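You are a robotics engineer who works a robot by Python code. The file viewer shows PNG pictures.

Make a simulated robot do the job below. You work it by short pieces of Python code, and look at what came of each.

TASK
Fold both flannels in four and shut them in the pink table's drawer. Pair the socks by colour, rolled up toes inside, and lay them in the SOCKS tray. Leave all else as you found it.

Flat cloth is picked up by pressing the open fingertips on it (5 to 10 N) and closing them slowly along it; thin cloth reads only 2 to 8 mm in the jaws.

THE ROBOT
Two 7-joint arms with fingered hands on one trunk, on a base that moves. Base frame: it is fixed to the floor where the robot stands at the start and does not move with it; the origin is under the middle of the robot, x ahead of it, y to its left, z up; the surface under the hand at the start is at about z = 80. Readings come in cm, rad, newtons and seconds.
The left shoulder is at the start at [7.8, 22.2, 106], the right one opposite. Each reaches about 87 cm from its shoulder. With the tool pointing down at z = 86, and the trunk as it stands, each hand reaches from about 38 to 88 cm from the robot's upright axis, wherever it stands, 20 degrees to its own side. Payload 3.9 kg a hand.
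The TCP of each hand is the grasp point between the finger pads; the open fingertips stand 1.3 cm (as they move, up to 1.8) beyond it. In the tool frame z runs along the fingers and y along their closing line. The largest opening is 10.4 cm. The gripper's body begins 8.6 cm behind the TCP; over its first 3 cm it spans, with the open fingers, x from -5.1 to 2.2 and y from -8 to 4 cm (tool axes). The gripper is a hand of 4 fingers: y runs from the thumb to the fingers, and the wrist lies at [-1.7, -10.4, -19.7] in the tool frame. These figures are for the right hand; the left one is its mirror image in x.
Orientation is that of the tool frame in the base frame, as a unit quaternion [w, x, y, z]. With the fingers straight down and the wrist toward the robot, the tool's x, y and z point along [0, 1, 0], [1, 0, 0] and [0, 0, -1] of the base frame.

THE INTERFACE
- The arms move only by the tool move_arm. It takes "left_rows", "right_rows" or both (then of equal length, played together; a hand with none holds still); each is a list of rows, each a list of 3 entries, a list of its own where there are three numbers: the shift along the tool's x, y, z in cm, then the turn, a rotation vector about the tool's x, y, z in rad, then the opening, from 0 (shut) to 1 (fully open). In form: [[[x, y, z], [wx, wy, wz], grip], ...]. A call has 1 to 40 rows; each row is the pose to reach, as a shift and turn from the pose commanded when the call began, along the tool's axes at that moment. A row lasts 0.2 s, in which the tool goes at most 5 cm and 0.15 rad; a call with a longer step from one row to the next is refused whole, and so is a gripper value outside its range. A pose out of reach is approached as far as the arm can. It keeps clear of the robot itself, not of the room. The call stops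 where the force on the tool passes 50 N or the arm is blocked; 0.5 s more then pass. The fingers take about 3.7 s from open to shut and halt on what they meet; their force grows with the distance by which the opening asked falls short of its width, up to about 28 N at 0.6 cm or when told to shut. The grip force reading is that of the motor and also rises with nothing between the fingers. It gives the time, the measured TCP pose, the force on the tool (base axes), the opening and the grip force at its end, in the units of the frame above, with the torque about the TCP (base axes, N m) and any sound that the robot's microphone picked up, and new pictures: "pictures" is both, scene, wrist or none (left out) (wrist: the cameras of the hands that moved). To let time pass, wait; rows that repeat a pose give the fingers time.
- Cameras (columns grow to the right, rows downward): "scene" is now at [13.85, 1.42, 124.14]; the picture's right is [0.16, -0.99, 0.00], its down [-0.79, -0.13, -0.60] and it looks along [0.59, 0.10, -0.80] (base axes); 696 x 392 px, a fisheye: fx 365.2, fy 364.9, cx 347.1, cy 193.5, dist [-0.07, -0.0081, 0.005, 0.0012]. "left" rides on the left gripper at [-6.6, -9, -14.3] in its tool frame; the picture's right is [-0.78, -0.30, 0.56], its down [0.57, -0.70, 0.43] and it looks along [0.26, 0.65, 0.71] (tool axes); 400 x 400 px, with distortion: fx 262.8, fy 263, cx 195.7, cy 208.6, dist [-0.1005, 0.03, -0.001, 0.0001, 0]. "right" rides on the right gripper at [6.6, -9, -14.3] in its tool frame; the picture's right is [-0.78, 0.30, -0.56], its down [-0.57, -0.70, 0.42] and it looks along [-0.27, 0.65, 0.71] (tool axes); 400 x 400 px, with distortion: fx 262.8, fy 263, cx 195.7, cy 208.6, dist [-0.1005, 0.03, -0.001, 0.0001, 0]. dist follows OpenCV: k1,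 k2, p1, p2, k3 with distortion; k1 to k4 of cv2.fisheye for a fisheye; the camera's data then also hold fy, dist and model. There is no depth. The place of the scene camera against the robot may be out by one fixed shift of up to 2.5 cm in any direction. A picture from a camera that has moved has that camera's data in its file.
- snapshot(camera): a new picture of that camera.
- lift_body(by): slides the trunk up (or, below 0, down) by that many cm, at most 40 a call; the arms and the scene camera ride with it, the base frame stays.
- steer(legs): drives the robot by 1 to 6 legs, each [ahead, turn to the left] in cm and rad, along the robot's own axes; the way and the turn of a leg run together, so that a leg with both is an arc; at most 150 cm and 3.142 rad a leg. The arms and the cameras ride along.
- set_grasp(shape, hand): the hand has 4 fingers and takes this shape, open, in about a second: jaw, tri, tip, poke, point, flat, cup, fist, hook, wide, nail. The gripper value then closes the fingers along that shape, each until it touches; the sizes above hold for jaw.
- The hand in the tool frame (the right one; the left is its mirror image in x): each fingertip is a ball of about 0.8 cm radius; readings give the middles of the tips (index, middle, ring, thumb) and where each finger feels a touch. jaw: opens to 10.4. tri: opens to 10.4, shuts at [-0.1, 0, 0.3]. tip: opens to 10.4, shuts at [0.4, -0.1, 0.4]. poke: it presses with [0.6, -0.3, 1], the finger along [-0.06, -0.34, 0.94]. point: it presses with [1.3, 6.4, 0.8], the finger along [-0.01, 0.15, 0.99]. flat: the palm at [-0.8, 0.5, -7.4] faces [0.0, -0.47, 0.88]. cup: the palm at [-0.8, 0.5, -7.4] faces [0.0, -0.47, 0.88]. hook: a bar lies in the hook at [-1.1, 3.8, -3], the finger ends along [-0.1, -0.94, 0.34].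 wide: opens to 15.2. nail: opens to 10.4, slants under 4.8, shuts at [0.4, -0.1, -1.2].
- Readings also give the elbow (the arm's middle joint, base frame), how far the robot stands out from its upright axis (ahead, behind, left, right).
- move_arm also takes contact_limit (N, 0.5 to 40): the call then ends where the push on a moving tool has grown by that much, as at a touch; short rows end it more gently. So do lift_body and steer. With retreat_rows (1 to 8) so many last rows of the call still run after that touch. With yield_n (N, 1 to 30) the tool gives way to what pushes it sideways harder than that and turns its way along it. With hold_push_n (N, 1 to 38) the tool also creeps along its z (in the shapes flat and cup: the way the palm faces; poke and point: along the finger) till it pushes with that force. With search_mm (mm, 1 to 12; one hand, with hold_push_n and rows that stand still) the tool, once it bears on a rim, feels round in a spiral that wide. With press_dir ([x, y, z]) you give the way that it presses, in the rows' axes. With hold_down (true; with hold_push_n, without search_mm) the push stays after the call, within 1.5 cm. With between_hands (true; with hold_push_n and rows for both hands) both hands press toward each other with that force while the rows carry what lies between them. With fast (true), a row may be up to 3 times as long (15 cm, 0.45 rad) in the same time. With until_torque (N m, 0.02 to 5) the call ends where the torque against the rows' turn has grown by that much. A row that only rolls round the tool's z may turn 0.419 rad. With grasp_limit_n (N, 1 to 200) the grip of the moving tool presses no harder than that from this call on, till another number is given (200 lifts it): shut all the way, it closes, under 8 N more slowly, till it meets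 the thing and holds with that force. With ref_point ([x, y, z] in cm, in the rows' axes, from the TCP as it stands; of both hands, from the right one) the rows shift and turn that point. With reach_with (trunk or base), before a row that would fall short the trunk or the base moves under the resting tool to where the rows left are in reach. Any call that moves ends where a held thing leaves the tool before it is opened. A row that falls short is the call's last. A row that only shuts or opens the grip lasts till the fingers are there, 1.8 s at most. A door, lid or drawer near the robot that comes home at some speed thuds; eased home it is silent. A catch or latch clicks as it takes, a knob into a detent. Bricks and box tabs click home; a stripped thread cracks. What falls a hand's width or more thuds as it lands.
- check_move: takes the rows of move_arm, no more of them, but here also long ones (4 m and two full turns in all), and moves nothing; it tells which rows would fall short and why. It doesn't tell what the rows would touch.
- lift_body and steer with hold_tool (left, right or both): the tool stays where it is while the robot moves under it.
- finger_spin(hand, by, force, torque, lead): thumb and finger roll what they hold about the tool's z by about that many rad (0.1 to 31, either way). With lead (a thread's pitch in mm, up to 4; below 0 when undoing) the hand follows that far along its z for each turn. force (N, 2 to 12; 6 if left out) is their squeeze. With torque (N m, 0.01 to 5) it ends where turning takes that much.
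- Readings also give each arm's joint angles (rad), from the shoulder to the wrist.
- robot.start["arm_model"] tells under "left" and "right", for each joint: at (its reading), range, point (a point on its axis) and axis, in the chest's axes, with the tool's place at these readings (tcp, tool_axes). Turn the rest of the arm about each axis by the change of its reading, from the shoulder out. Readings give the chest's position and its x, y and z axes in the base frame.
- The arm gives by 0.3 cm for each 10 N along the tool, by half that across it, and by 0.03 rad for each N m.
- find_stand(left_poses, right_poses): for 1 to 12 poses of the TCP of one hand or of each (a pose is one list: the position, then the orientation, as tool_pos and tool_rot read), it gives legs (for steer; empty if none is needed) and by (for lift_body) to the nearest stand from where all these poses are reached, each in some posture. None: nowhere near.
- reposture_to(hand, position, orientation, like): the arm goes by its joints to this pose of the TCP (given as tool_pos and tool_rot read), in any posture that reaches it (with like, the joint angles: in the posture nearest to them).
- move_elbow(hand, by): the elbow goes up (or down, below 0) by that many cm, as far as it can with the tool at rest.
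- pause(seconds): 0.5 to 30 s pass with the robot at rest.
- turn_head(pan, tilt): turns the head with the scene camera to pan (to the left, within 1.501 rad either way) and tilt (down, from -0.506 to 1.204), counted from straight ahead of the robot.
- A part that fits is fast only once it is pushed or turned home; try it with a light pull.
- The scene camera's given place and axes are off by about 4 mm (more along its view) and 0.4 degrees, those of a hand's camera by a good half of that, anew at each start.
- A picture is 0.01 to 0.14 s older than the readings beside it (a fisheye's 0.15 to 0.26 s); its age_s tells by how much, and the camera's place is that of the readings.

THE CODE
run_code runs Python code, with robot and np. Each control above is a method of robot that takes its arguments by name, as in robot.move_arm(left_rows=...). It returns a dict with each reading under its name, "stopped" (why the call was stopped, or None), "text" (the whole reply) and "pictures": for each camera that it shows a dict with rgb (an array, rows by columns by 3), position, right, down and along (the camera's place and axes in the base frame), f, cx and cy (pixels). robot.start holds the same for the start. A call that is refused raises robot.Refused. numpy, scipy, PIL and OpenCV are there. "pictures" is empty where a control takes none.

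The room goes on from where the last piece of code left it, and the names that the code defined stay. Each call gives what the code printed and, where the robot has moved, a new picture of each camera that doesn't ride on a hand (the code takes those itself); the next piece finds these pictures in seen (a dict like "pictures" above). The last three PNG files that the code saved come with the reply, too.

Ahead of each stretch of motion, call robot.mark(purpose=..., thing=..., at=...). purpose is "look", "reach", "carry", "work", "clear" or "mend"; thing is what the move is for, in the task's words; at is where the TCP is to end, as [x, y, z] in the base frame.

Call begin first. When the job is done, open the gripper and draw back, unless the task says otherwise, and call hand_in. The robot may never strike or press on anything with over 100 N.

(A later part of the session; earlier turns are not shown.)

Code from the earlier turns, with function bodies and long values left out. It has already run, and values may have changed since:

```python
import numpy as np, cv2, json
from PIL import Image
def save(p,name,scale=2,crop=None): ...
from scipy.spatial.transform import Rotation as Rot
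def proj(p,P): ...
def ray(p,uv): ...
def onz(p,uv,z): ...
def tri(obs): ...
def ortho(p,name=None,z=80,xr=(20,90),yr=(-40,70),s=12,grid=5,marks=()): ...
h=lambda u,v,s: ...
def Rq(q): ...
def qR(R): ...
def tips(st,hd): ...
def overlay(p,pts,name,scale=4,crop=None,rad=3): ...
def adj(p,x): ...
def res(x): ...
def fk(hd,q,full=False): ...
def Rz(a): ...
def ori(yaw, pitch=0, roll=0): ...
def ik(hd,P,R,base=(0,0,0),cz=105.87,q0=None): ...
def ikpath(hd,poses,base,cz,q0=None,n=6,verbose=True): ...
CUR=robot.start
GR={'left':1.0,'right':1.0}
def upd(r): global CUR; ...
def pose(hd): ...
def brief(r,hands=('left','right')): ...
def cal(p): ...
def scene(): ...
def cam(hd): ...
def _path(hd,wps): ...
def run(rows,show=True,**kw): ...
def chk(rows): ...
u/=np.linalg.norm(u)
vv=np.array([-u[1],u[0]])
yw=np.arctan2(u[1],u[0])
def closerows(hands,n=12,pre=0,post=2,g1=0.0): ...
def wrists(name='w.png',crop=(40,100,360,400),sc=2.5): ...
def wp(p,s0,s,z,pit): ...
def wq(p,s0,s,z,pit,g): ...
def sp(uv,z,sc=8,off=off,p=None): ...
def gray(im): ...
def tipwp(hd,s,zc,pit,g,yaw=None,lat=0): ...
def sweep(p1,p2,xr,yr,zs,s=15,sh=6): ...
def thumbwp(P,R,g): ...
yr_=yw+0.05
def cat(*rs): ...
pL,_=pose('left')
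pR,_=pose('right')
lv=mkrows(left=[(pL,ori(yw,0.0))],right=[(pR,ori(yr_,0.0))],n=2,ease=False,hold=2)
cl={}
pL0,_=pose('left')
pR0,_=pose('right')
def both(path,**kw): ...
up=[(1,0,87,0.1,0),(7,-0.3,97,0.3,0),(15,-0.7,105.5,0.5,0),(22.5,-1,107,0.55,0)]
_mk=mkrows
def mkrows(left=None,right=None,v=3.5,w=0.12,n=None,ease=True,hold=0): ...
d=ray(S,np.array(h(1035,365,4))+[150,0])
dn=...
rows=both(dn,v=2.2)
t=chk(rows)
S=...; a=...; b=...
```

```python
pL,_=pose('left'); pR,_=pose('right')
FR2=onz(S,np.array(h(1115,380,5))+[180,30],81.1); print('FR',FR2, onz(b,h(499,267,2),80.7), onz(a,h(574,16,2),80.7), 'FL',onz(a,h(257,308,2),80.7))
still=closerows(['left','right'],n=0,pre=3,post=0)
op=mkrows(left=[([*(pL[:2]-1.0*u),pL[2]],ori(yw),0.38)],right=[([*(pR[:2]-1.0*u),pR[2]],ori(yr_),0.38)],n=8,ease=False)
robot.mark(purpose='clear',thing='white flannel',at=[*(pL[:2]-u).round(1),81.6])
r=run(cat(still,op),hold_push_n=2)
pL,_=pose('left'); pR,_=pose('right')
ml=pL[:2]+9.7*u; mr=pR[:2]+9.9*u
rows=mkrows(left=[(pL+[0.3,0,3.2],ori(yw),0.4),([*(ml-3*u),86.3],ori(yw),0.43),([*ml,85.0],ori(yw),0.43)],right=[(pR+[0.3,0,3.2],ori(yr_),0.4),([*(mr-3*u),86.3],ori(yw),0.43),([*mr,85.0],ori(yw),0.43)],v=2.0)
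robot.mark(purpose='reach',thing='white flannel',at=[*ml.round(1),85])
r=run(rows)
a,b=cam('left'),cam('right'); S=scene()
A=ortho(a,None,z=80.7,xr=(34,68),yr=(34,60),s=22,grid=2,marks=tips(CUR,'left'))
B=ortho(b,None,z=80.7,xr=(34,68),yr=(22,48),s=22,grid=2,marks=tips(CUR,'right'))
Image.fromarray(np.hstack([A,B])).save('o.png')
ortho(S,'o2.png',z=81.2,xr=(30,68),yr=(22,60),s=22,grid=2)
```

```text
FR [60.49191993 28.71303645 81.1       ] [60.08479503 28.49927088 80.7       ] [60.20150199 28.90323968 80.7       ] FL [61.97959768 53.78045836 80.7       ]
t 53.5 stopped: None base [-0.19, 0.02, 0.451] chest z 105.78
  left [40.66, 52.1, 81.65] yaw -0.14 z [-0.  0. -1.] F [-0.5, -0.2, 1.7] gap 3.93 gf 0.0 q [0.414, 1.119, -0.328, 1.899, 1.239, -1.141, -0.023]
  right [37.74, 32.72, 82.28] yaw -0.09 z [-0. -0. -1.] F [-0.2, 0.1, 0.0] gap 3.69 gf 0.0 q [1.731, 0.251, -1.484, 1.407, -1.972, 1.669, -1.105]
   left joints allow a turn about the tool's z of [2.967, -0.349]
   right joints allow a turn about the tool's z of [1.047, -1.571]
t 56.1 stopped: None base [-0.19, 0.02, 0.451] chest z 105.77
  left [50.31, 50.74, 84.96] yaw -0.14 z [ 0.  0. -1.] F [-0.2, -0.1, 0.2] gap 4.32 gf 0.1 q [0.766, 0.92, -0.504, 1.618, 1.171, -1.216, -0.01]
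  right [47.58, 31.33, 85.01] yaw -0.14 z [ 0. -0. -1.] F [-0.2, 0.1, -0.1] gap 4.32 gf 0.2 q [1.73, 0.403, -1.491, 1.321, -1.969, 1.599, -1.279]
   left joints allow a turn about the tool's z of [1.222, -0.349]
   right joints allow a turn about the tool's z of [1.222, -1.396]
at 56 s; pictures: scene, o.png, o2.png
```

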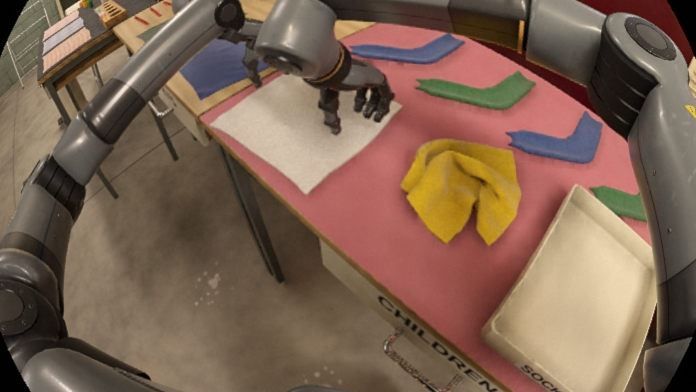

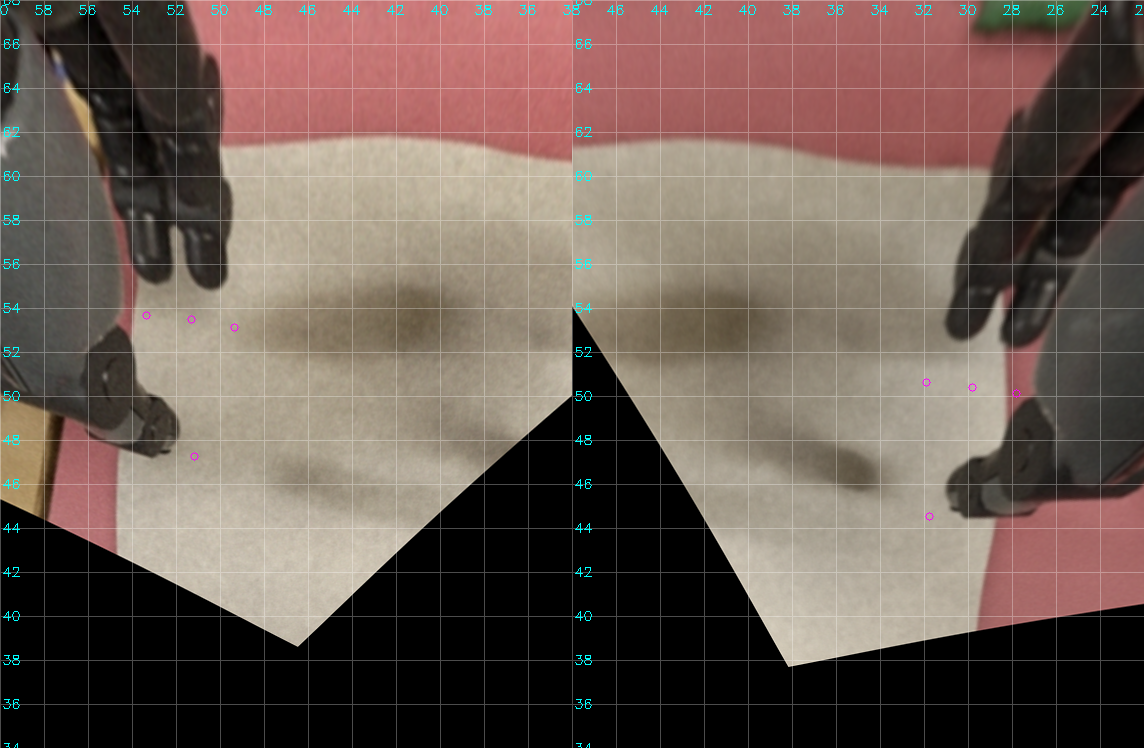

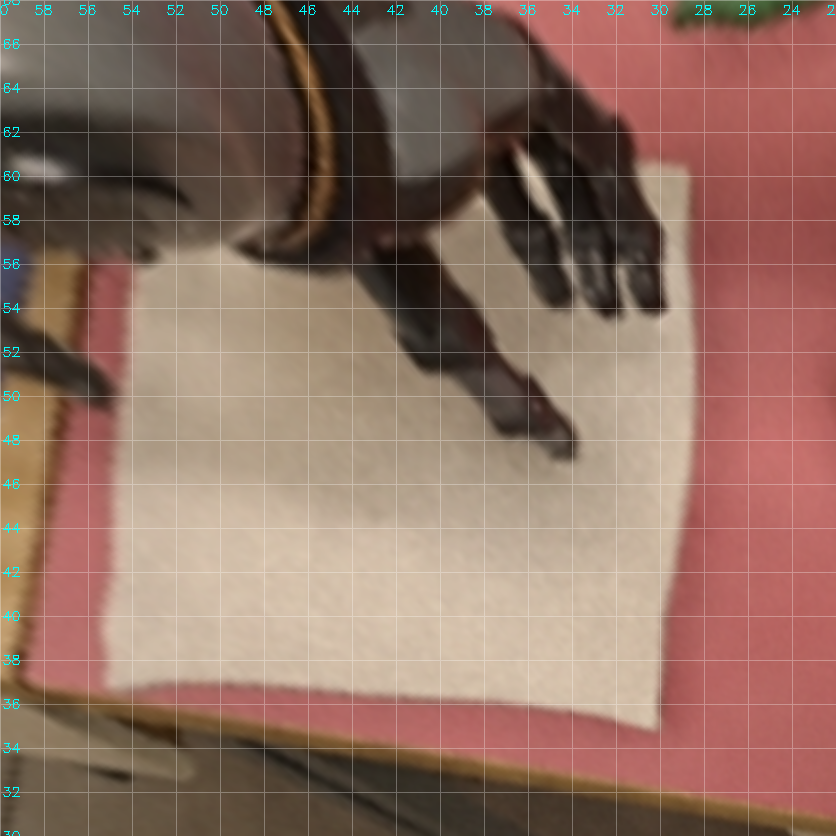

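```python
yw=-0.06; u=np.array([np.cos(yw),np.sin(yw)]); vv=np.array([-u[1],u[0]]); yr_=yw
ml=np.array([49.2,51.1]); mr=np.array([47.9,32.0])
def pinch(left=None,right=None,z=82.6,F=7,pre=3,n=11,v=1.2):
    # left/right: (xy,yaw); go down near the cloth, press, close slowly
    kw={}
    for hd,x in (('left',left),('right',right)):
        if x is not None: kw[hd]=[([*x[0],z],ori(x[1]))]
    rows=mkrows(**kw,v=v)
    t=chk(rows)
    if 'every row' not in t: return None
    run(rows,show=False)
    return run(closerows(list(kw),n=n,pre=pre+2,post=1),hold_push_n=F)
robot.mark(purpose='reach',thing='white flannel',at=[*ml,81.5])
r=pinch((ml,yw),(mr,yw))
a,b=wrists(crop=(0,0,400,400),sc=2); S=scene(); ortho(S,'o2.png',z=81.2,xr=(30,68),yr=(22,60),s=22,grid=2)
```

```text
4 rows: every row is in reach
left fingertips at the last pose, as now bent (base frame): [[52.1, 50.0, 82.3], [52.2, 52.0, 82.2], [52.3, 54.1, 82.6], [46.1, 51.3, 82.3]]
right fingertips at the last pose, as now bent (base frame): [[50.9, 32.8, 82.2], [50.8, 30.7, 82.2], [50.7, 28.6, 82.6], [44.8, 32.2, 82.3]]
t 63.9 stopped: None base [-0.18, 0.02, 0.451] chest z 105.79
  left [49.26, 50.98, 81.46] yaw -0.05 z [ 0.02 -0.   -1.  ] F [1.4, -1.2, 8.8] gap 0.84 gf 27.9 q [0.667, 0.923, -0.511, 1.665, 1.072, -1.138, 0.089]
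  right [47.88, 32.02, 81.41] yaw -0.07 z [ 0.    0.01 -1.  ] F [1.9, 1.8, 7.0] gap 0.9 gf 27.9 q [1.681, 0.377, -1.527, 1.304, -2.019, 1.503, -1.306]
   left_mean force [0.54, -0.72, 5.77]
   right_mean force [0.49, 0.67, 5.74]
   left joints allow a turn about the tool's z of [1.396, -0.175]
   right joints allow a turn about the tool's z of [1.047, -1.396]
at 64 s; pictures: scene, w.png, o2.png
```

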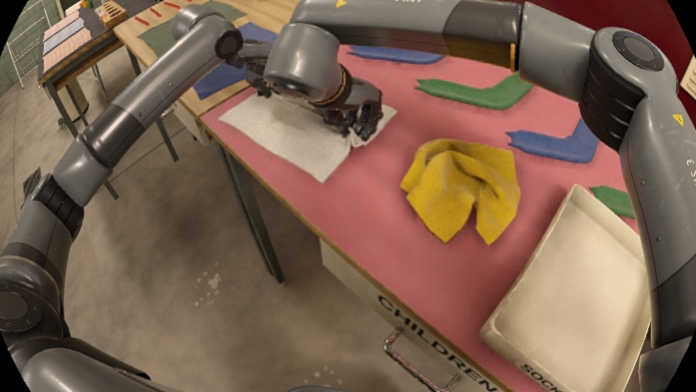

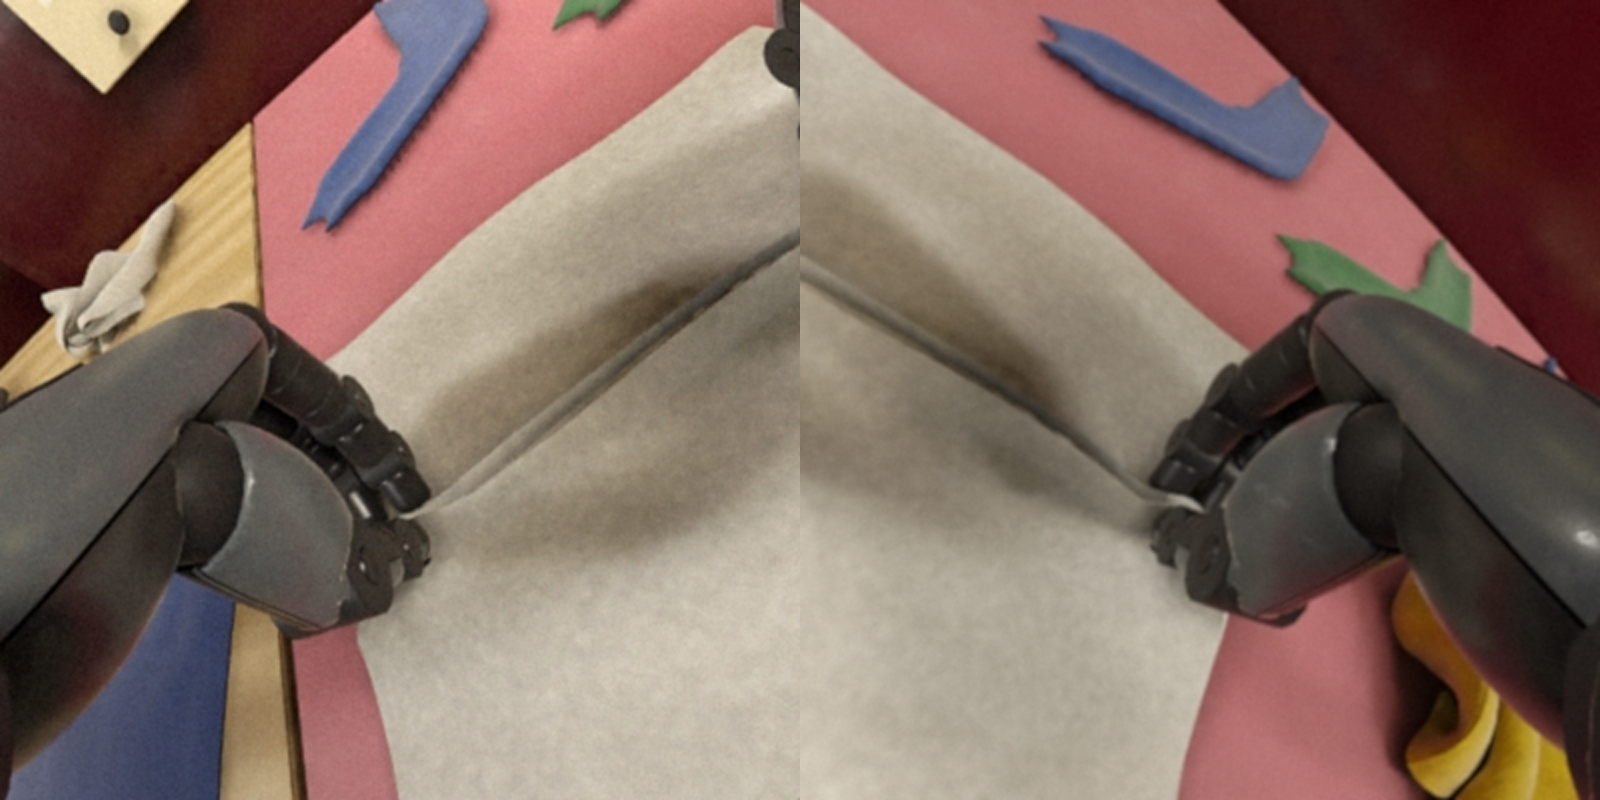

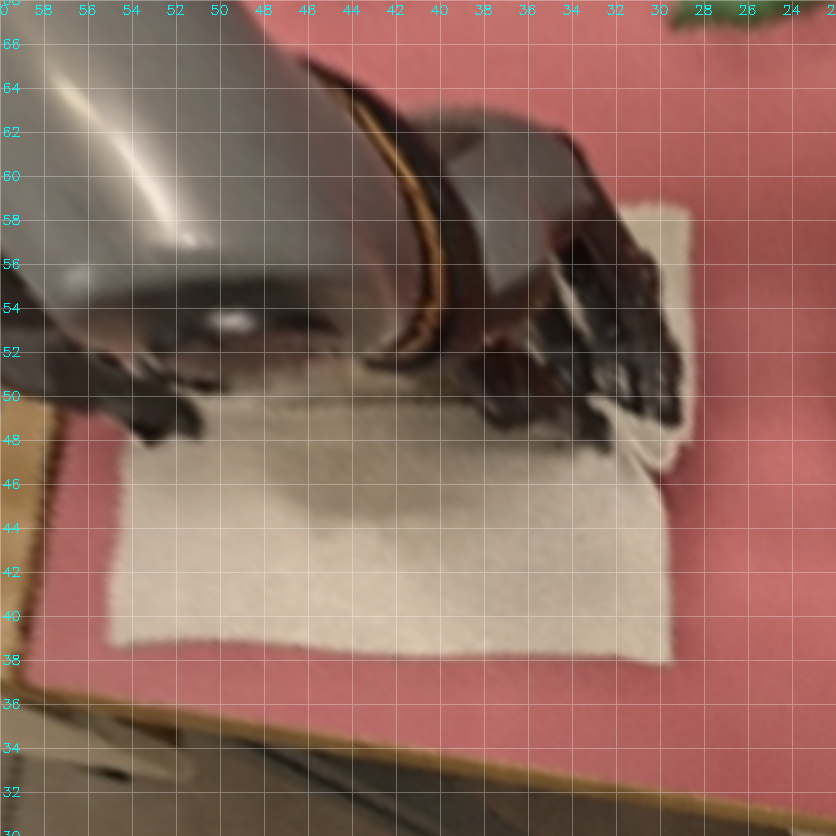

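```python
pL0,_=pose('left'); pR0,_=pose('right')
up=[(0.8,0,86,0.03,0),(4,0,93,0.15,0),(7.5,0,95.5,0.25,0)]
rows=both(up,v=2.2); t=chk(rows)
if 'every row' in t:
    robot.mark(purpose='work',thing='white flannel',at=[*(pL0[:2]+7.5*u).round(1),95])
    r=run(rows)
    a,b=wrists(crop=(0,0,400,400),sc=2); S=scene(); save(S,'s.png',5,(200,0,460,180))
```

```text
11 rows: every row is in reach
left fingertips at the last pose, as now bent (base frame): [[58.1, 49.8, 94.7], [58.3, 51.7, 94.8], [57.8, 53.6, 95.0], [56.4, 50.6, 94.7]]
right fingertips at the last pose, as now bent (base frame): [[56.8, 32.4, 94.9], [56.6, 30.5, 95.0], [56.0, 28.6, 95.2], [54.9, 31.8, 94.9]]
t 66.6 stopped: None base [-0.19, 0.02, 0.451] chest z 105.78
  left [56.81, 50.63, 94.78] yaw -0.06 z [ 0.23 -0.02 -0.97] F [-0.2, -0.8, 0.1] gap 0.57 gf 27.8 q [0.908, 0.846, -0.449, 1.538, 1.096, -1.127, 0.073]
  right [55.43, 31.73, 95.02] yaw -0.06 z [ 0.24 -0.03 -0.97] F [-0.1, 0.4, -0.2] gap 0.63 gf 27.9 q [1.892, 0.466, -1.522, 1.248, -2.058, 1.581, -1.477]
   left joints allow a turn about the tool's z of [1.047, -0.175]
   right joints allow a turn about the tool's z of [0.873, -1.222]
at 67 s; pictures: scene, w.png, s.png
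```

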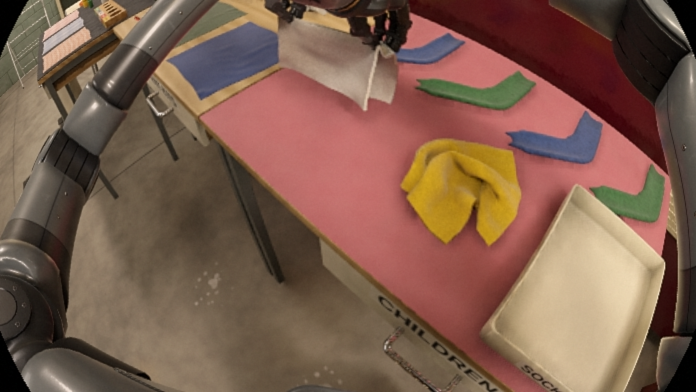

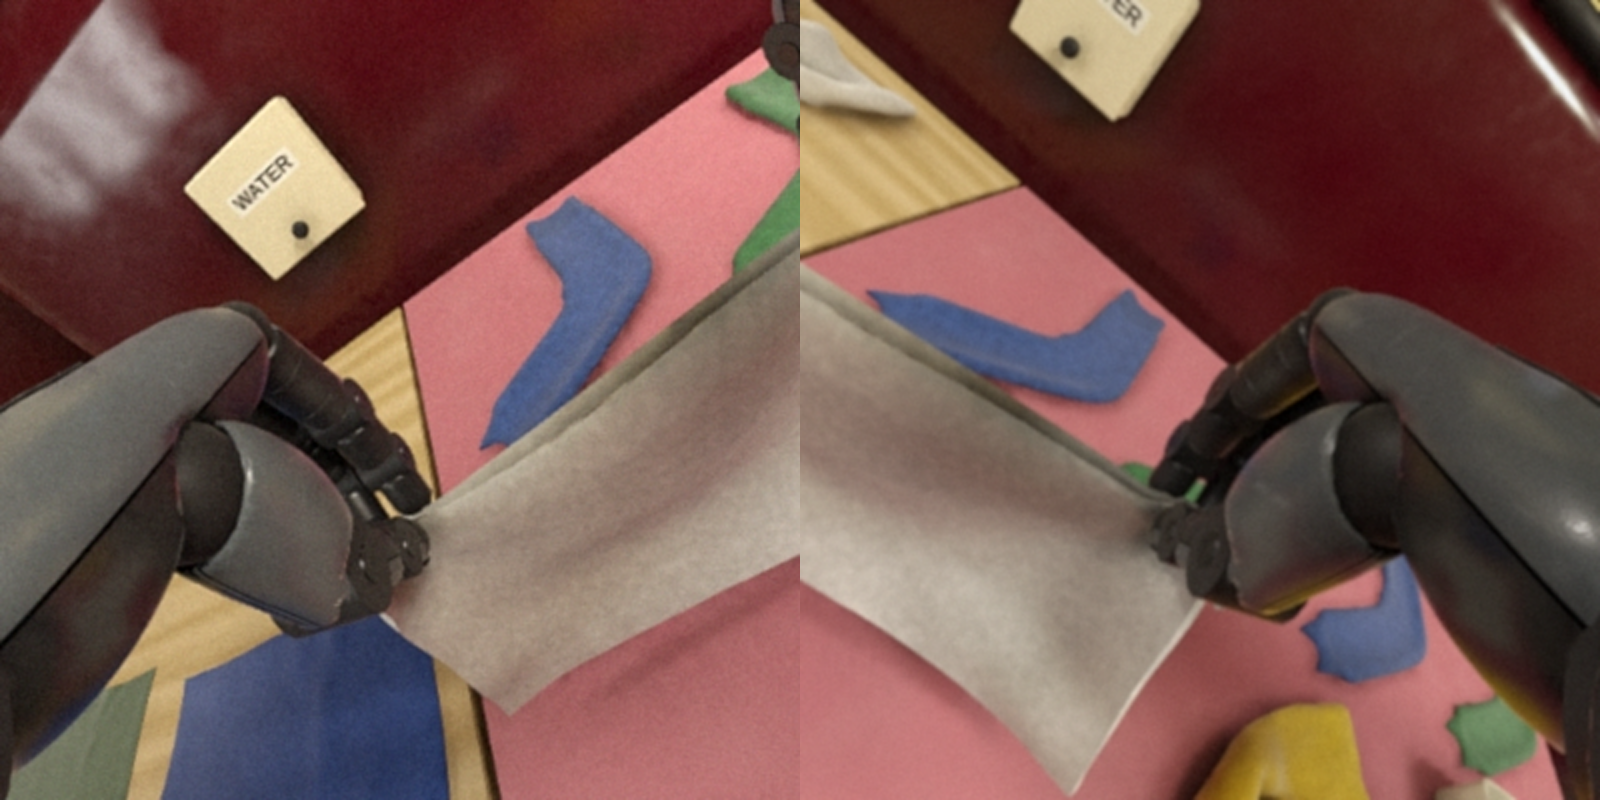

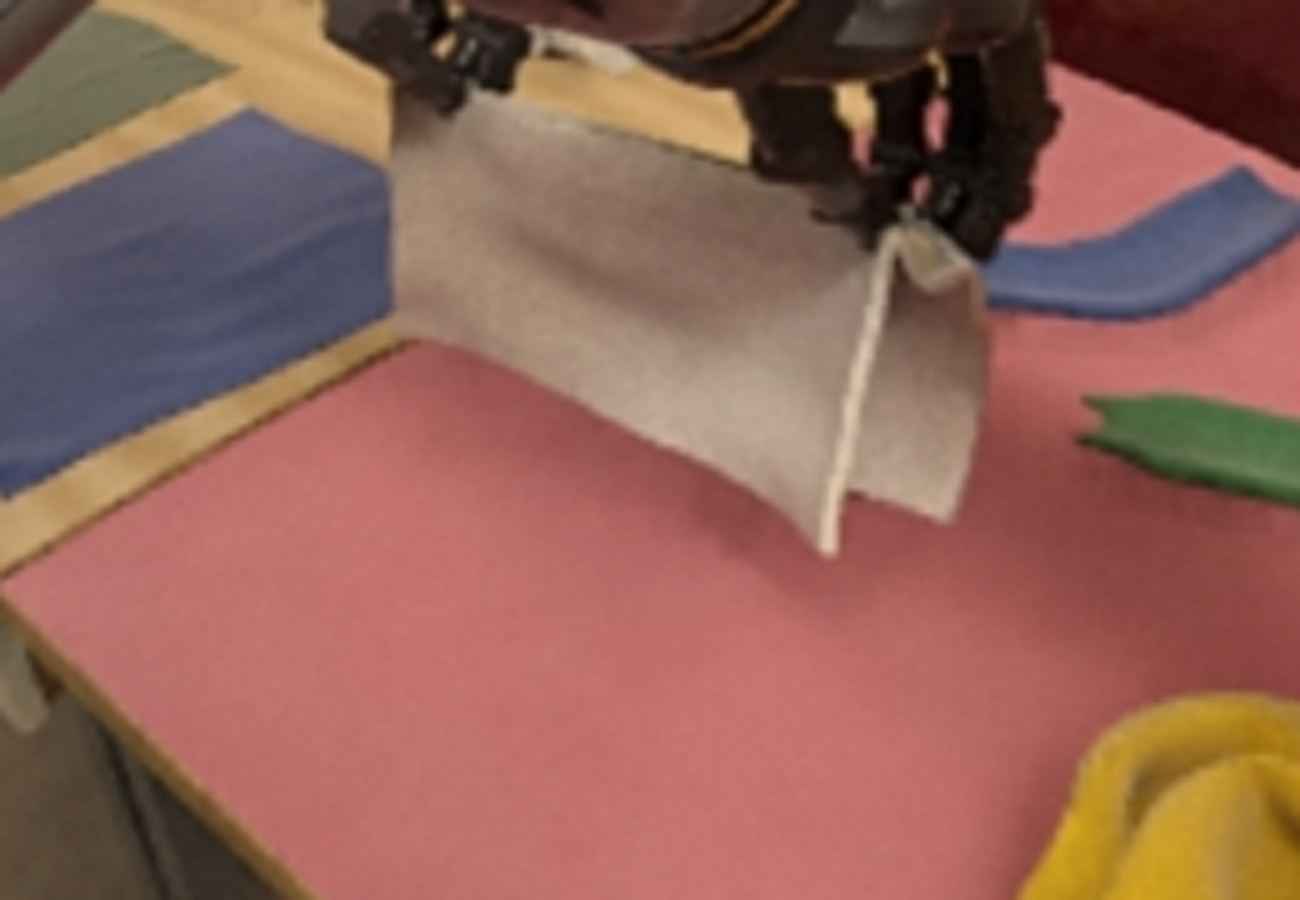

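```python
o=np.array([200,0])
print(tri([(S,np.array(h(830,555,5))+o),(b,h(275,797,2))]),tri([(S,np.array(h(395,335,5))+o),(a,h(511,716,2))]))
d=ray(S,np.array(h(950,522,5))+o); print([ (S['position']+d*(z-S['position'][2])/d[2]).round(1) for z in (83,84,85,86)])
```

```text
(array([48.9 , 29.48, 87.33]), [0.09, 0.09]) (array([54.1 , 53.21, 84.17]), [0.18, 0.18])
[array([57.4, 29.8, 83. ]), array([56.2, 29.2, 84. ]), array([55.1, 28.7, 85. ]), array([54. , 28.1, 86. ])]
at 67 s; pictures: none, as the robot has not moved
```

```python
dn=[(1,0,94.8,0.1,0),(-4.3,0,92.6,-0.05,0),(-2.3,0,90.6,-0.12,0),(2.5,0,86.5,-0.22,0),(7.2,0,83.0,-0.3,0)]
rows=both(dn,v=1.8); t=chk(rows)
if 'every row' in t:
    robot.mark(purpose='work',thing='white flannel',at=[*(pL0[:2]+7.2*u).round(1),83])
    r=run(rows)
    a,b=wrists(crop=(0,0,400,400),sc=2); S=scene(); save(S,'s.png',5,(200,20,460,200))
```

```text
22 rows: every row is in reach
left fingertips at the last pose, as now bent (base frame): [[57.5, 49.7, 82.3], [57.7, 51.6, 82.3], [57.2, 53.5, 82.8], [56.0, 50.5, 83.1]]
right fingertips at the last pose, as now bent (base frame): [[56.2, 32.3, 82.2], [56.0, 30.4, 82.3], [55.4, 28.6, 82.8], [54.7, 31.7, 83.1]]
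t 74.0 stopped: None base [-0.19, 0.02, 0.451] chest z 105.78
  left [56.49, 50.52, 82.97] yaw -0.06 z [-0.29  0.02 -0.96] F [-0.1, -1.4, -0.1] gap 0.24 gf 27.9 q [1.164, 0.607, -0.728, 0.979, 1.122, -1.396, -0.059]
  right [55.03, 31.59, 82.96] yaw -0.06 z [-0.29  0.02 -0.96] F [-0.1, 1.6, -0.1] gap 0.36 gf 27.7 q [1.597, 0.426, -1.415, 0.953, -1.778, 1.417, -1.759]
   left joints allow a turn about the tool's z of [0.349, -0.175]
   right joints allow a turn about the tool's z of [0.698, -1.047]
at 74 s; pictures: scene, w.png, s.png
```

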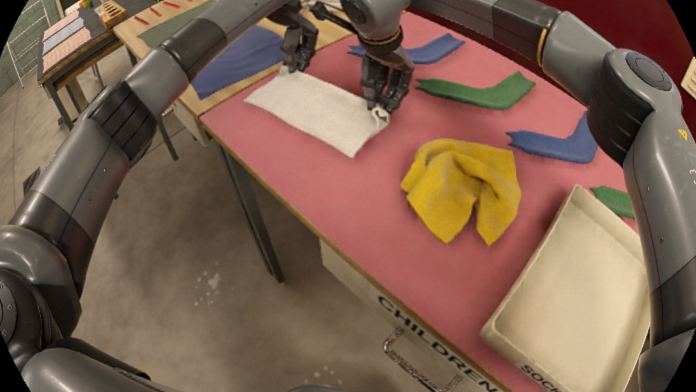

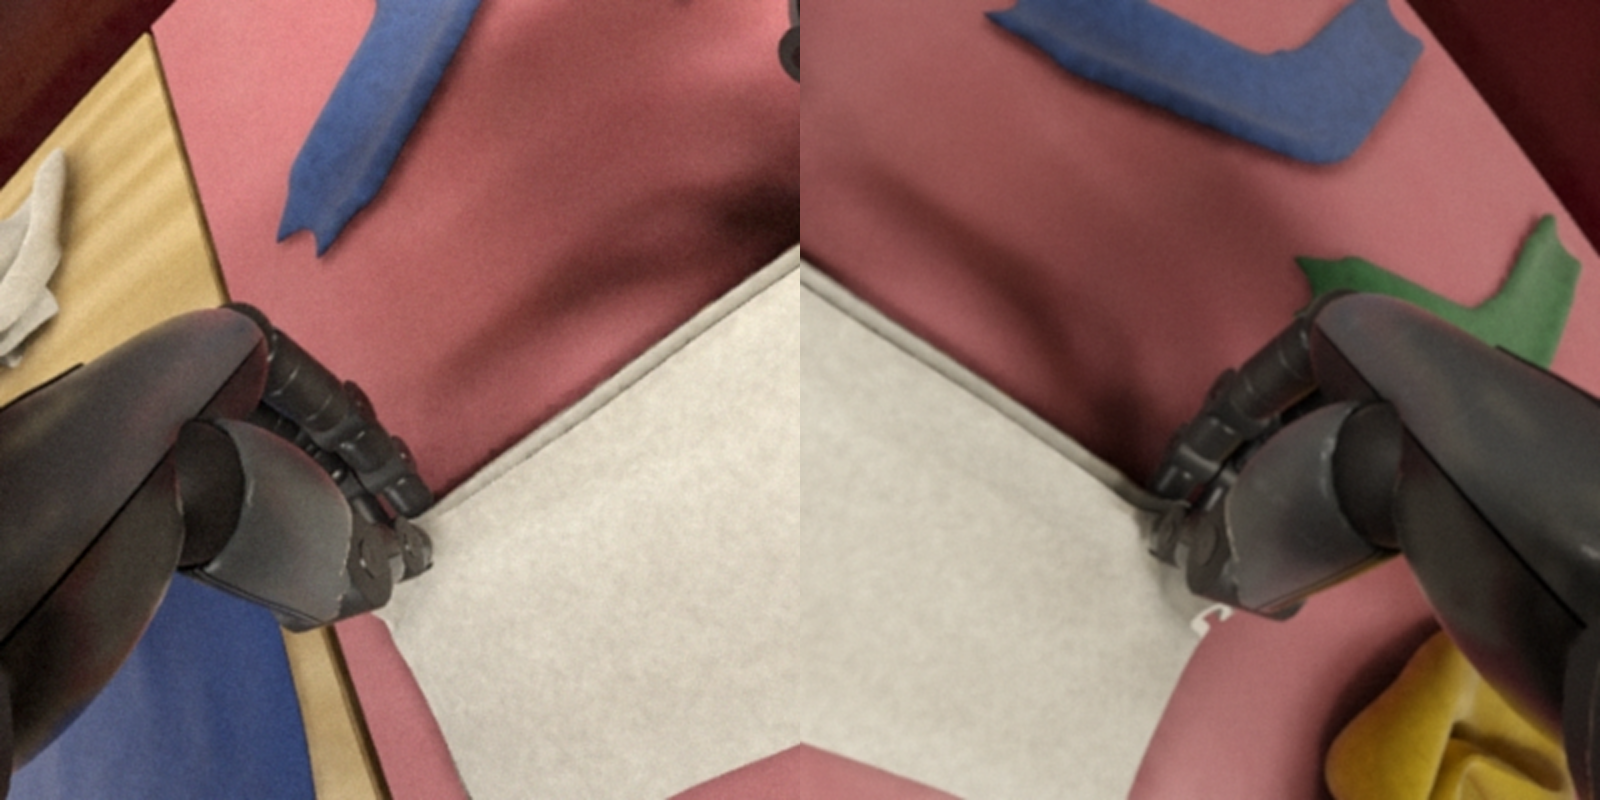

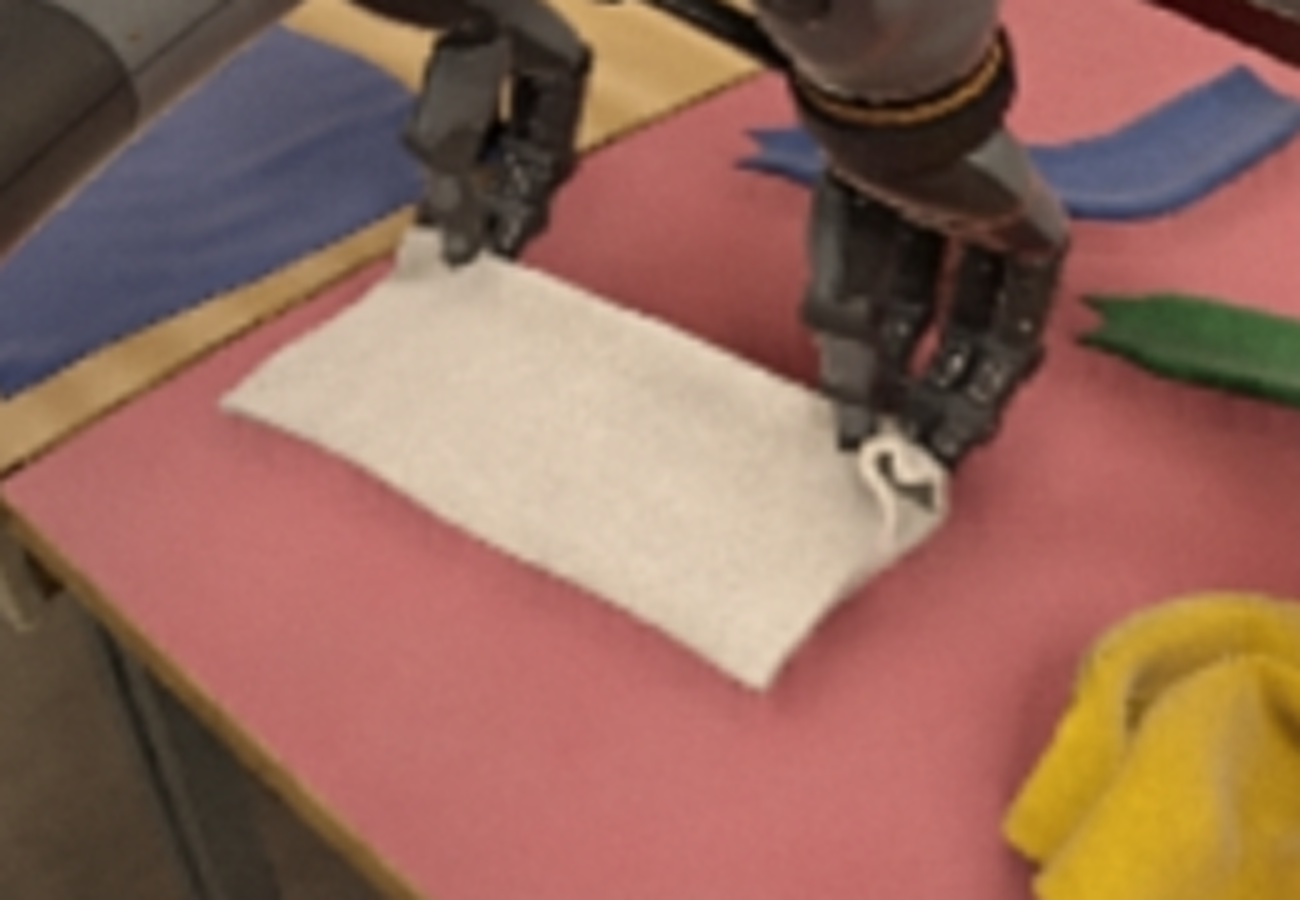

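```python
rel=[(7.6,0,83.3,-0.3,0.12),(8.6,0,84.2,-0.25,0.33)]
robot.mark(purpose='clear',thing='white flannel',at=[*(pL0[:2]+6*u).round(1),92])
rows=both(rel,n=6,ease=False); chk(rows)
r=run(rows,show=False)
rows=both([(8.6,0,88,-0.15,0.4),(5,0,94,0,0.43)],v=2.5)
r=run(rows)
a,b=wrists(crop=(0,0,400,400),sc=2); S=scene(); save(S,'s.png',5,(200,20,460,200))
ortho(S,'o2.png',z=81.5,xr=(30,68),yr=(22,60),s=22,grid=2)
```

```text
6 rows: every row is in reach
left fingertips at the last pose, as now bent (base frame): [[58.8, 49.6, 83.6], [59.0, 51.5, 83.5], [58.5, 53.5, 84.1], [57.2, 50.4, 84.2]]
right fingertips at the last pose, as now bent (base frame): [[57.6, 32.2, 83.6], [57.3, 30.4, 83.7], [56.8, 28.5, 84.1], [56.0, 31.5, 84.3]]
t 77.6 stopped: None base [-0.19, 0.02, 0.451] chest z 105.87
  left [54.22, 50.65, 94.04] yaw -0.05 z [-0. -0. -1.] F [-0.3, 0.0, 0.3] gap 4.44 gf 0.1 q [1.016, 0.857, -0.525, 1.466, 1.161, -1.353, 0.086]
  right [52.95, 31.66, 94.02] yaw -0.07 z [-0. -0. -1.] F [0.0, -0.1, -0.5] gap 4.44 gf 0.1 q [1.836, 0.49, -1.447, 1.192, -1.881, 1.571, -1.564]
   left joints allow a turn about the tool's z of [0.873, -0.175]
   right joints allow a turn about the tool's z of [0.873, -1.222]
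at 78 s; pictures: scene, w.png, s.png, o2.png
```

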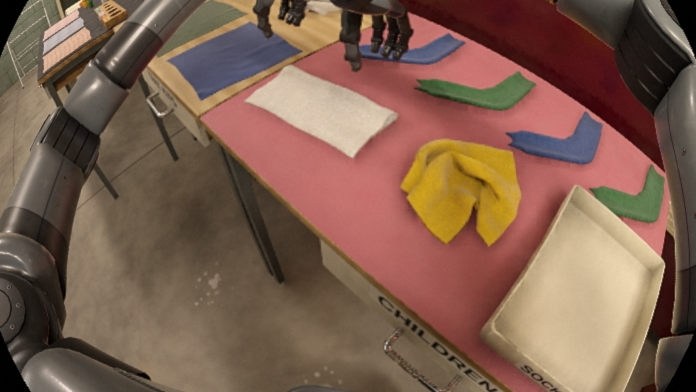

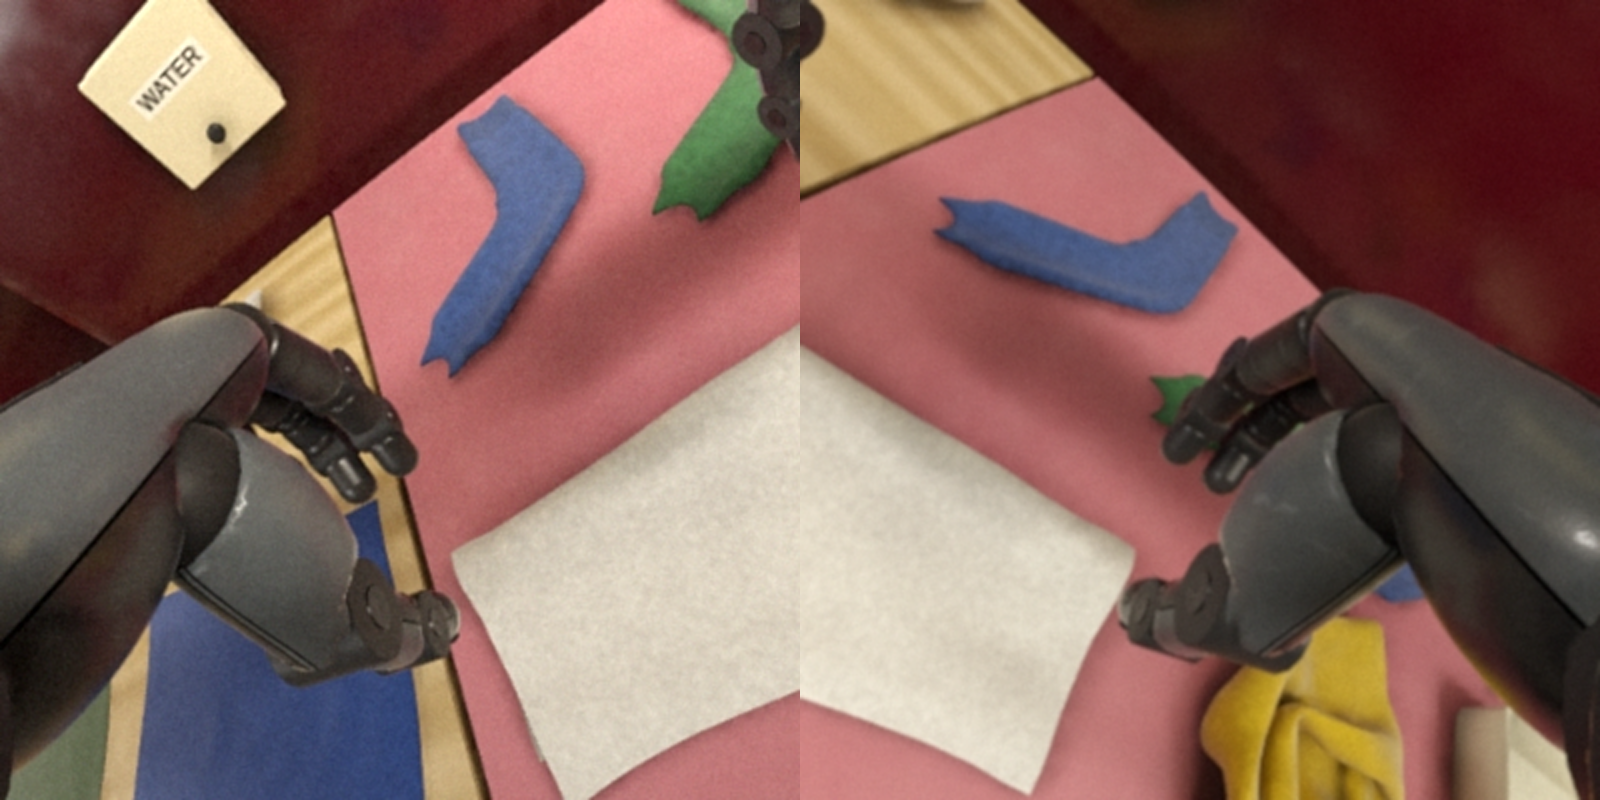

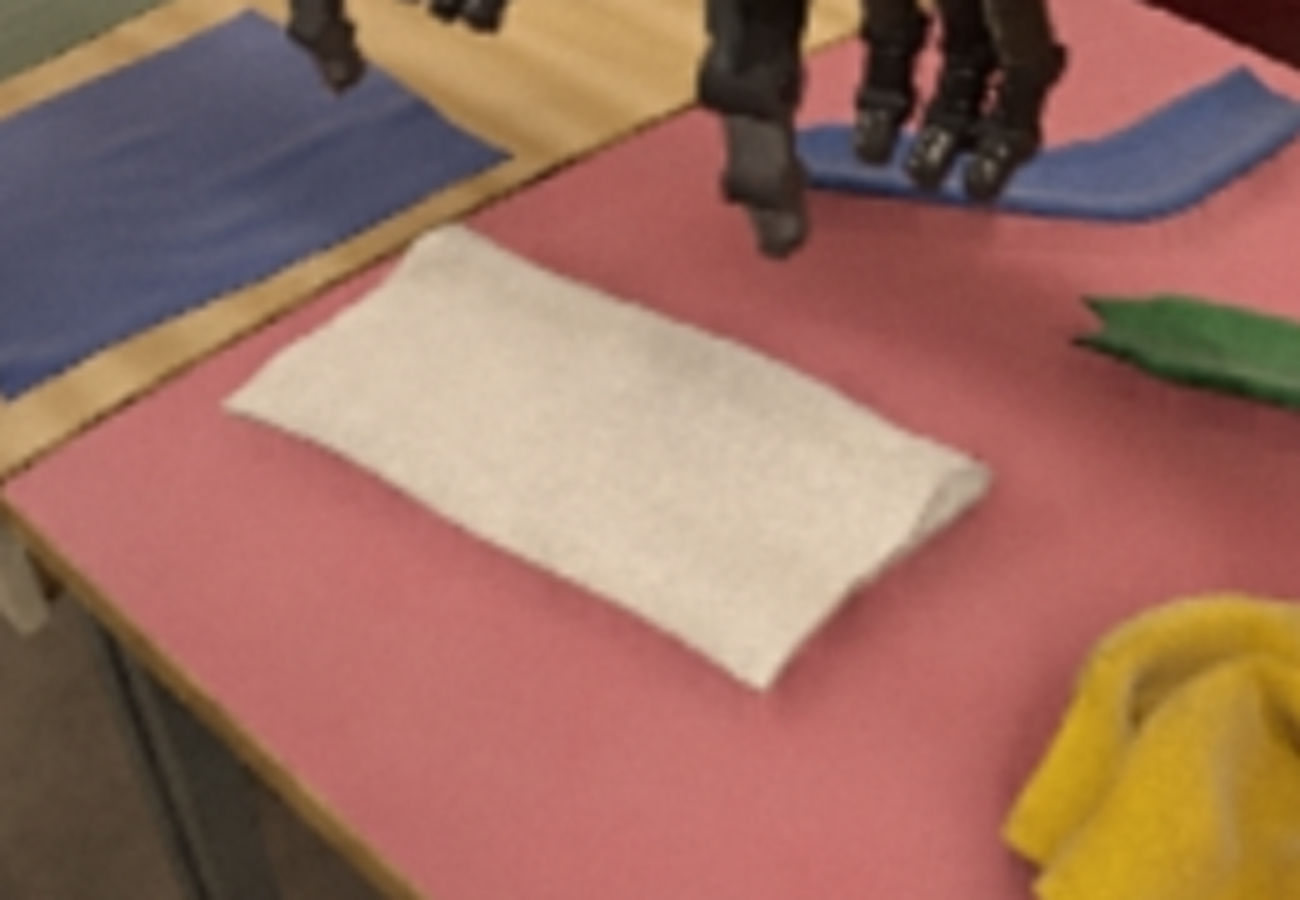

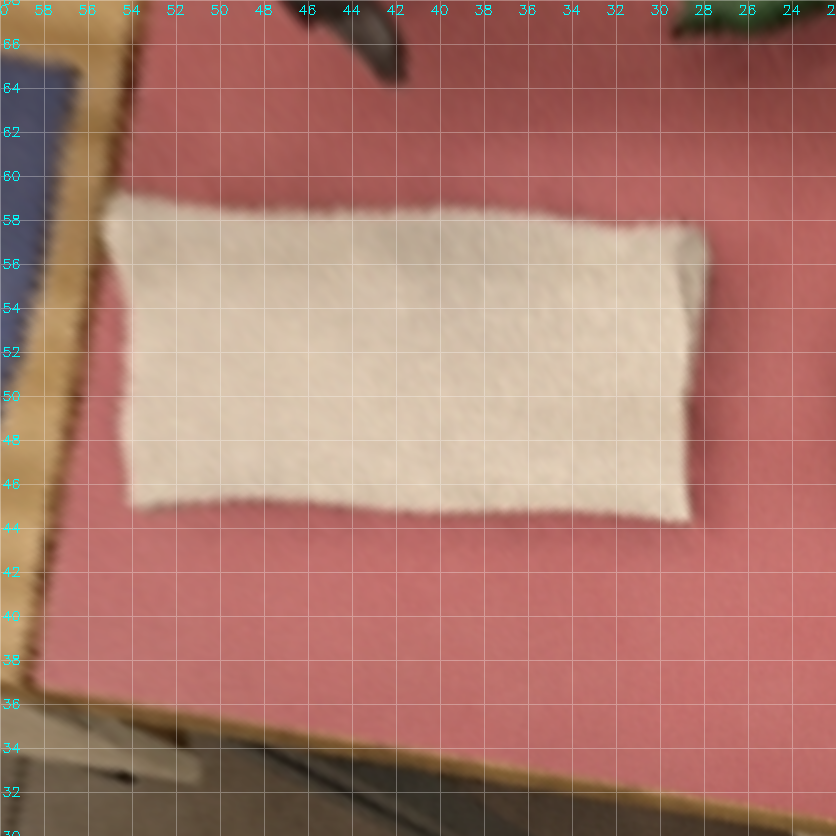

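```python
WL,WR,WS=a,b,S   # views of the white strip
robot.mark(purpose='reach',thing='yellow flannel',at=[42,11,84])
r=upd(robot.steer(legs=[[0,-0.62]])); brief(r)
S=scene(); a,b=wrists(crop=(0,0,400,400),sc=2); S2,L2,R2=S,a,b
ortho(S,'o2.png',z=81.5,xr=(15,70),yr=(-32,60),s=16,grid=5)
```

```text
t 80.0 stopped: None base [-0.27, -0.22, -0.163] chest z 105.85
  left [73.55, 9.76, 94.04] yaw -0.67 z [-0.  0. -1.] F [-0.2, -0.1, 0.3] gap 4.44 gf 0.0 q [1.018, 0.857, -0.525, 1.463, 1.162, -1.356, 0.086]
  right [61.53, -4.93, 93.98] yaw -0.68 z [-0.  0. -1.] F [0.2, 0.1, -0.1] gap 4.44 gf 0.0 q [1.82, 0.487, -1.422, 1.19, -1.902, 1.585, -1.569]
at 80 s; pictures: scene, w.png, o2.png
```

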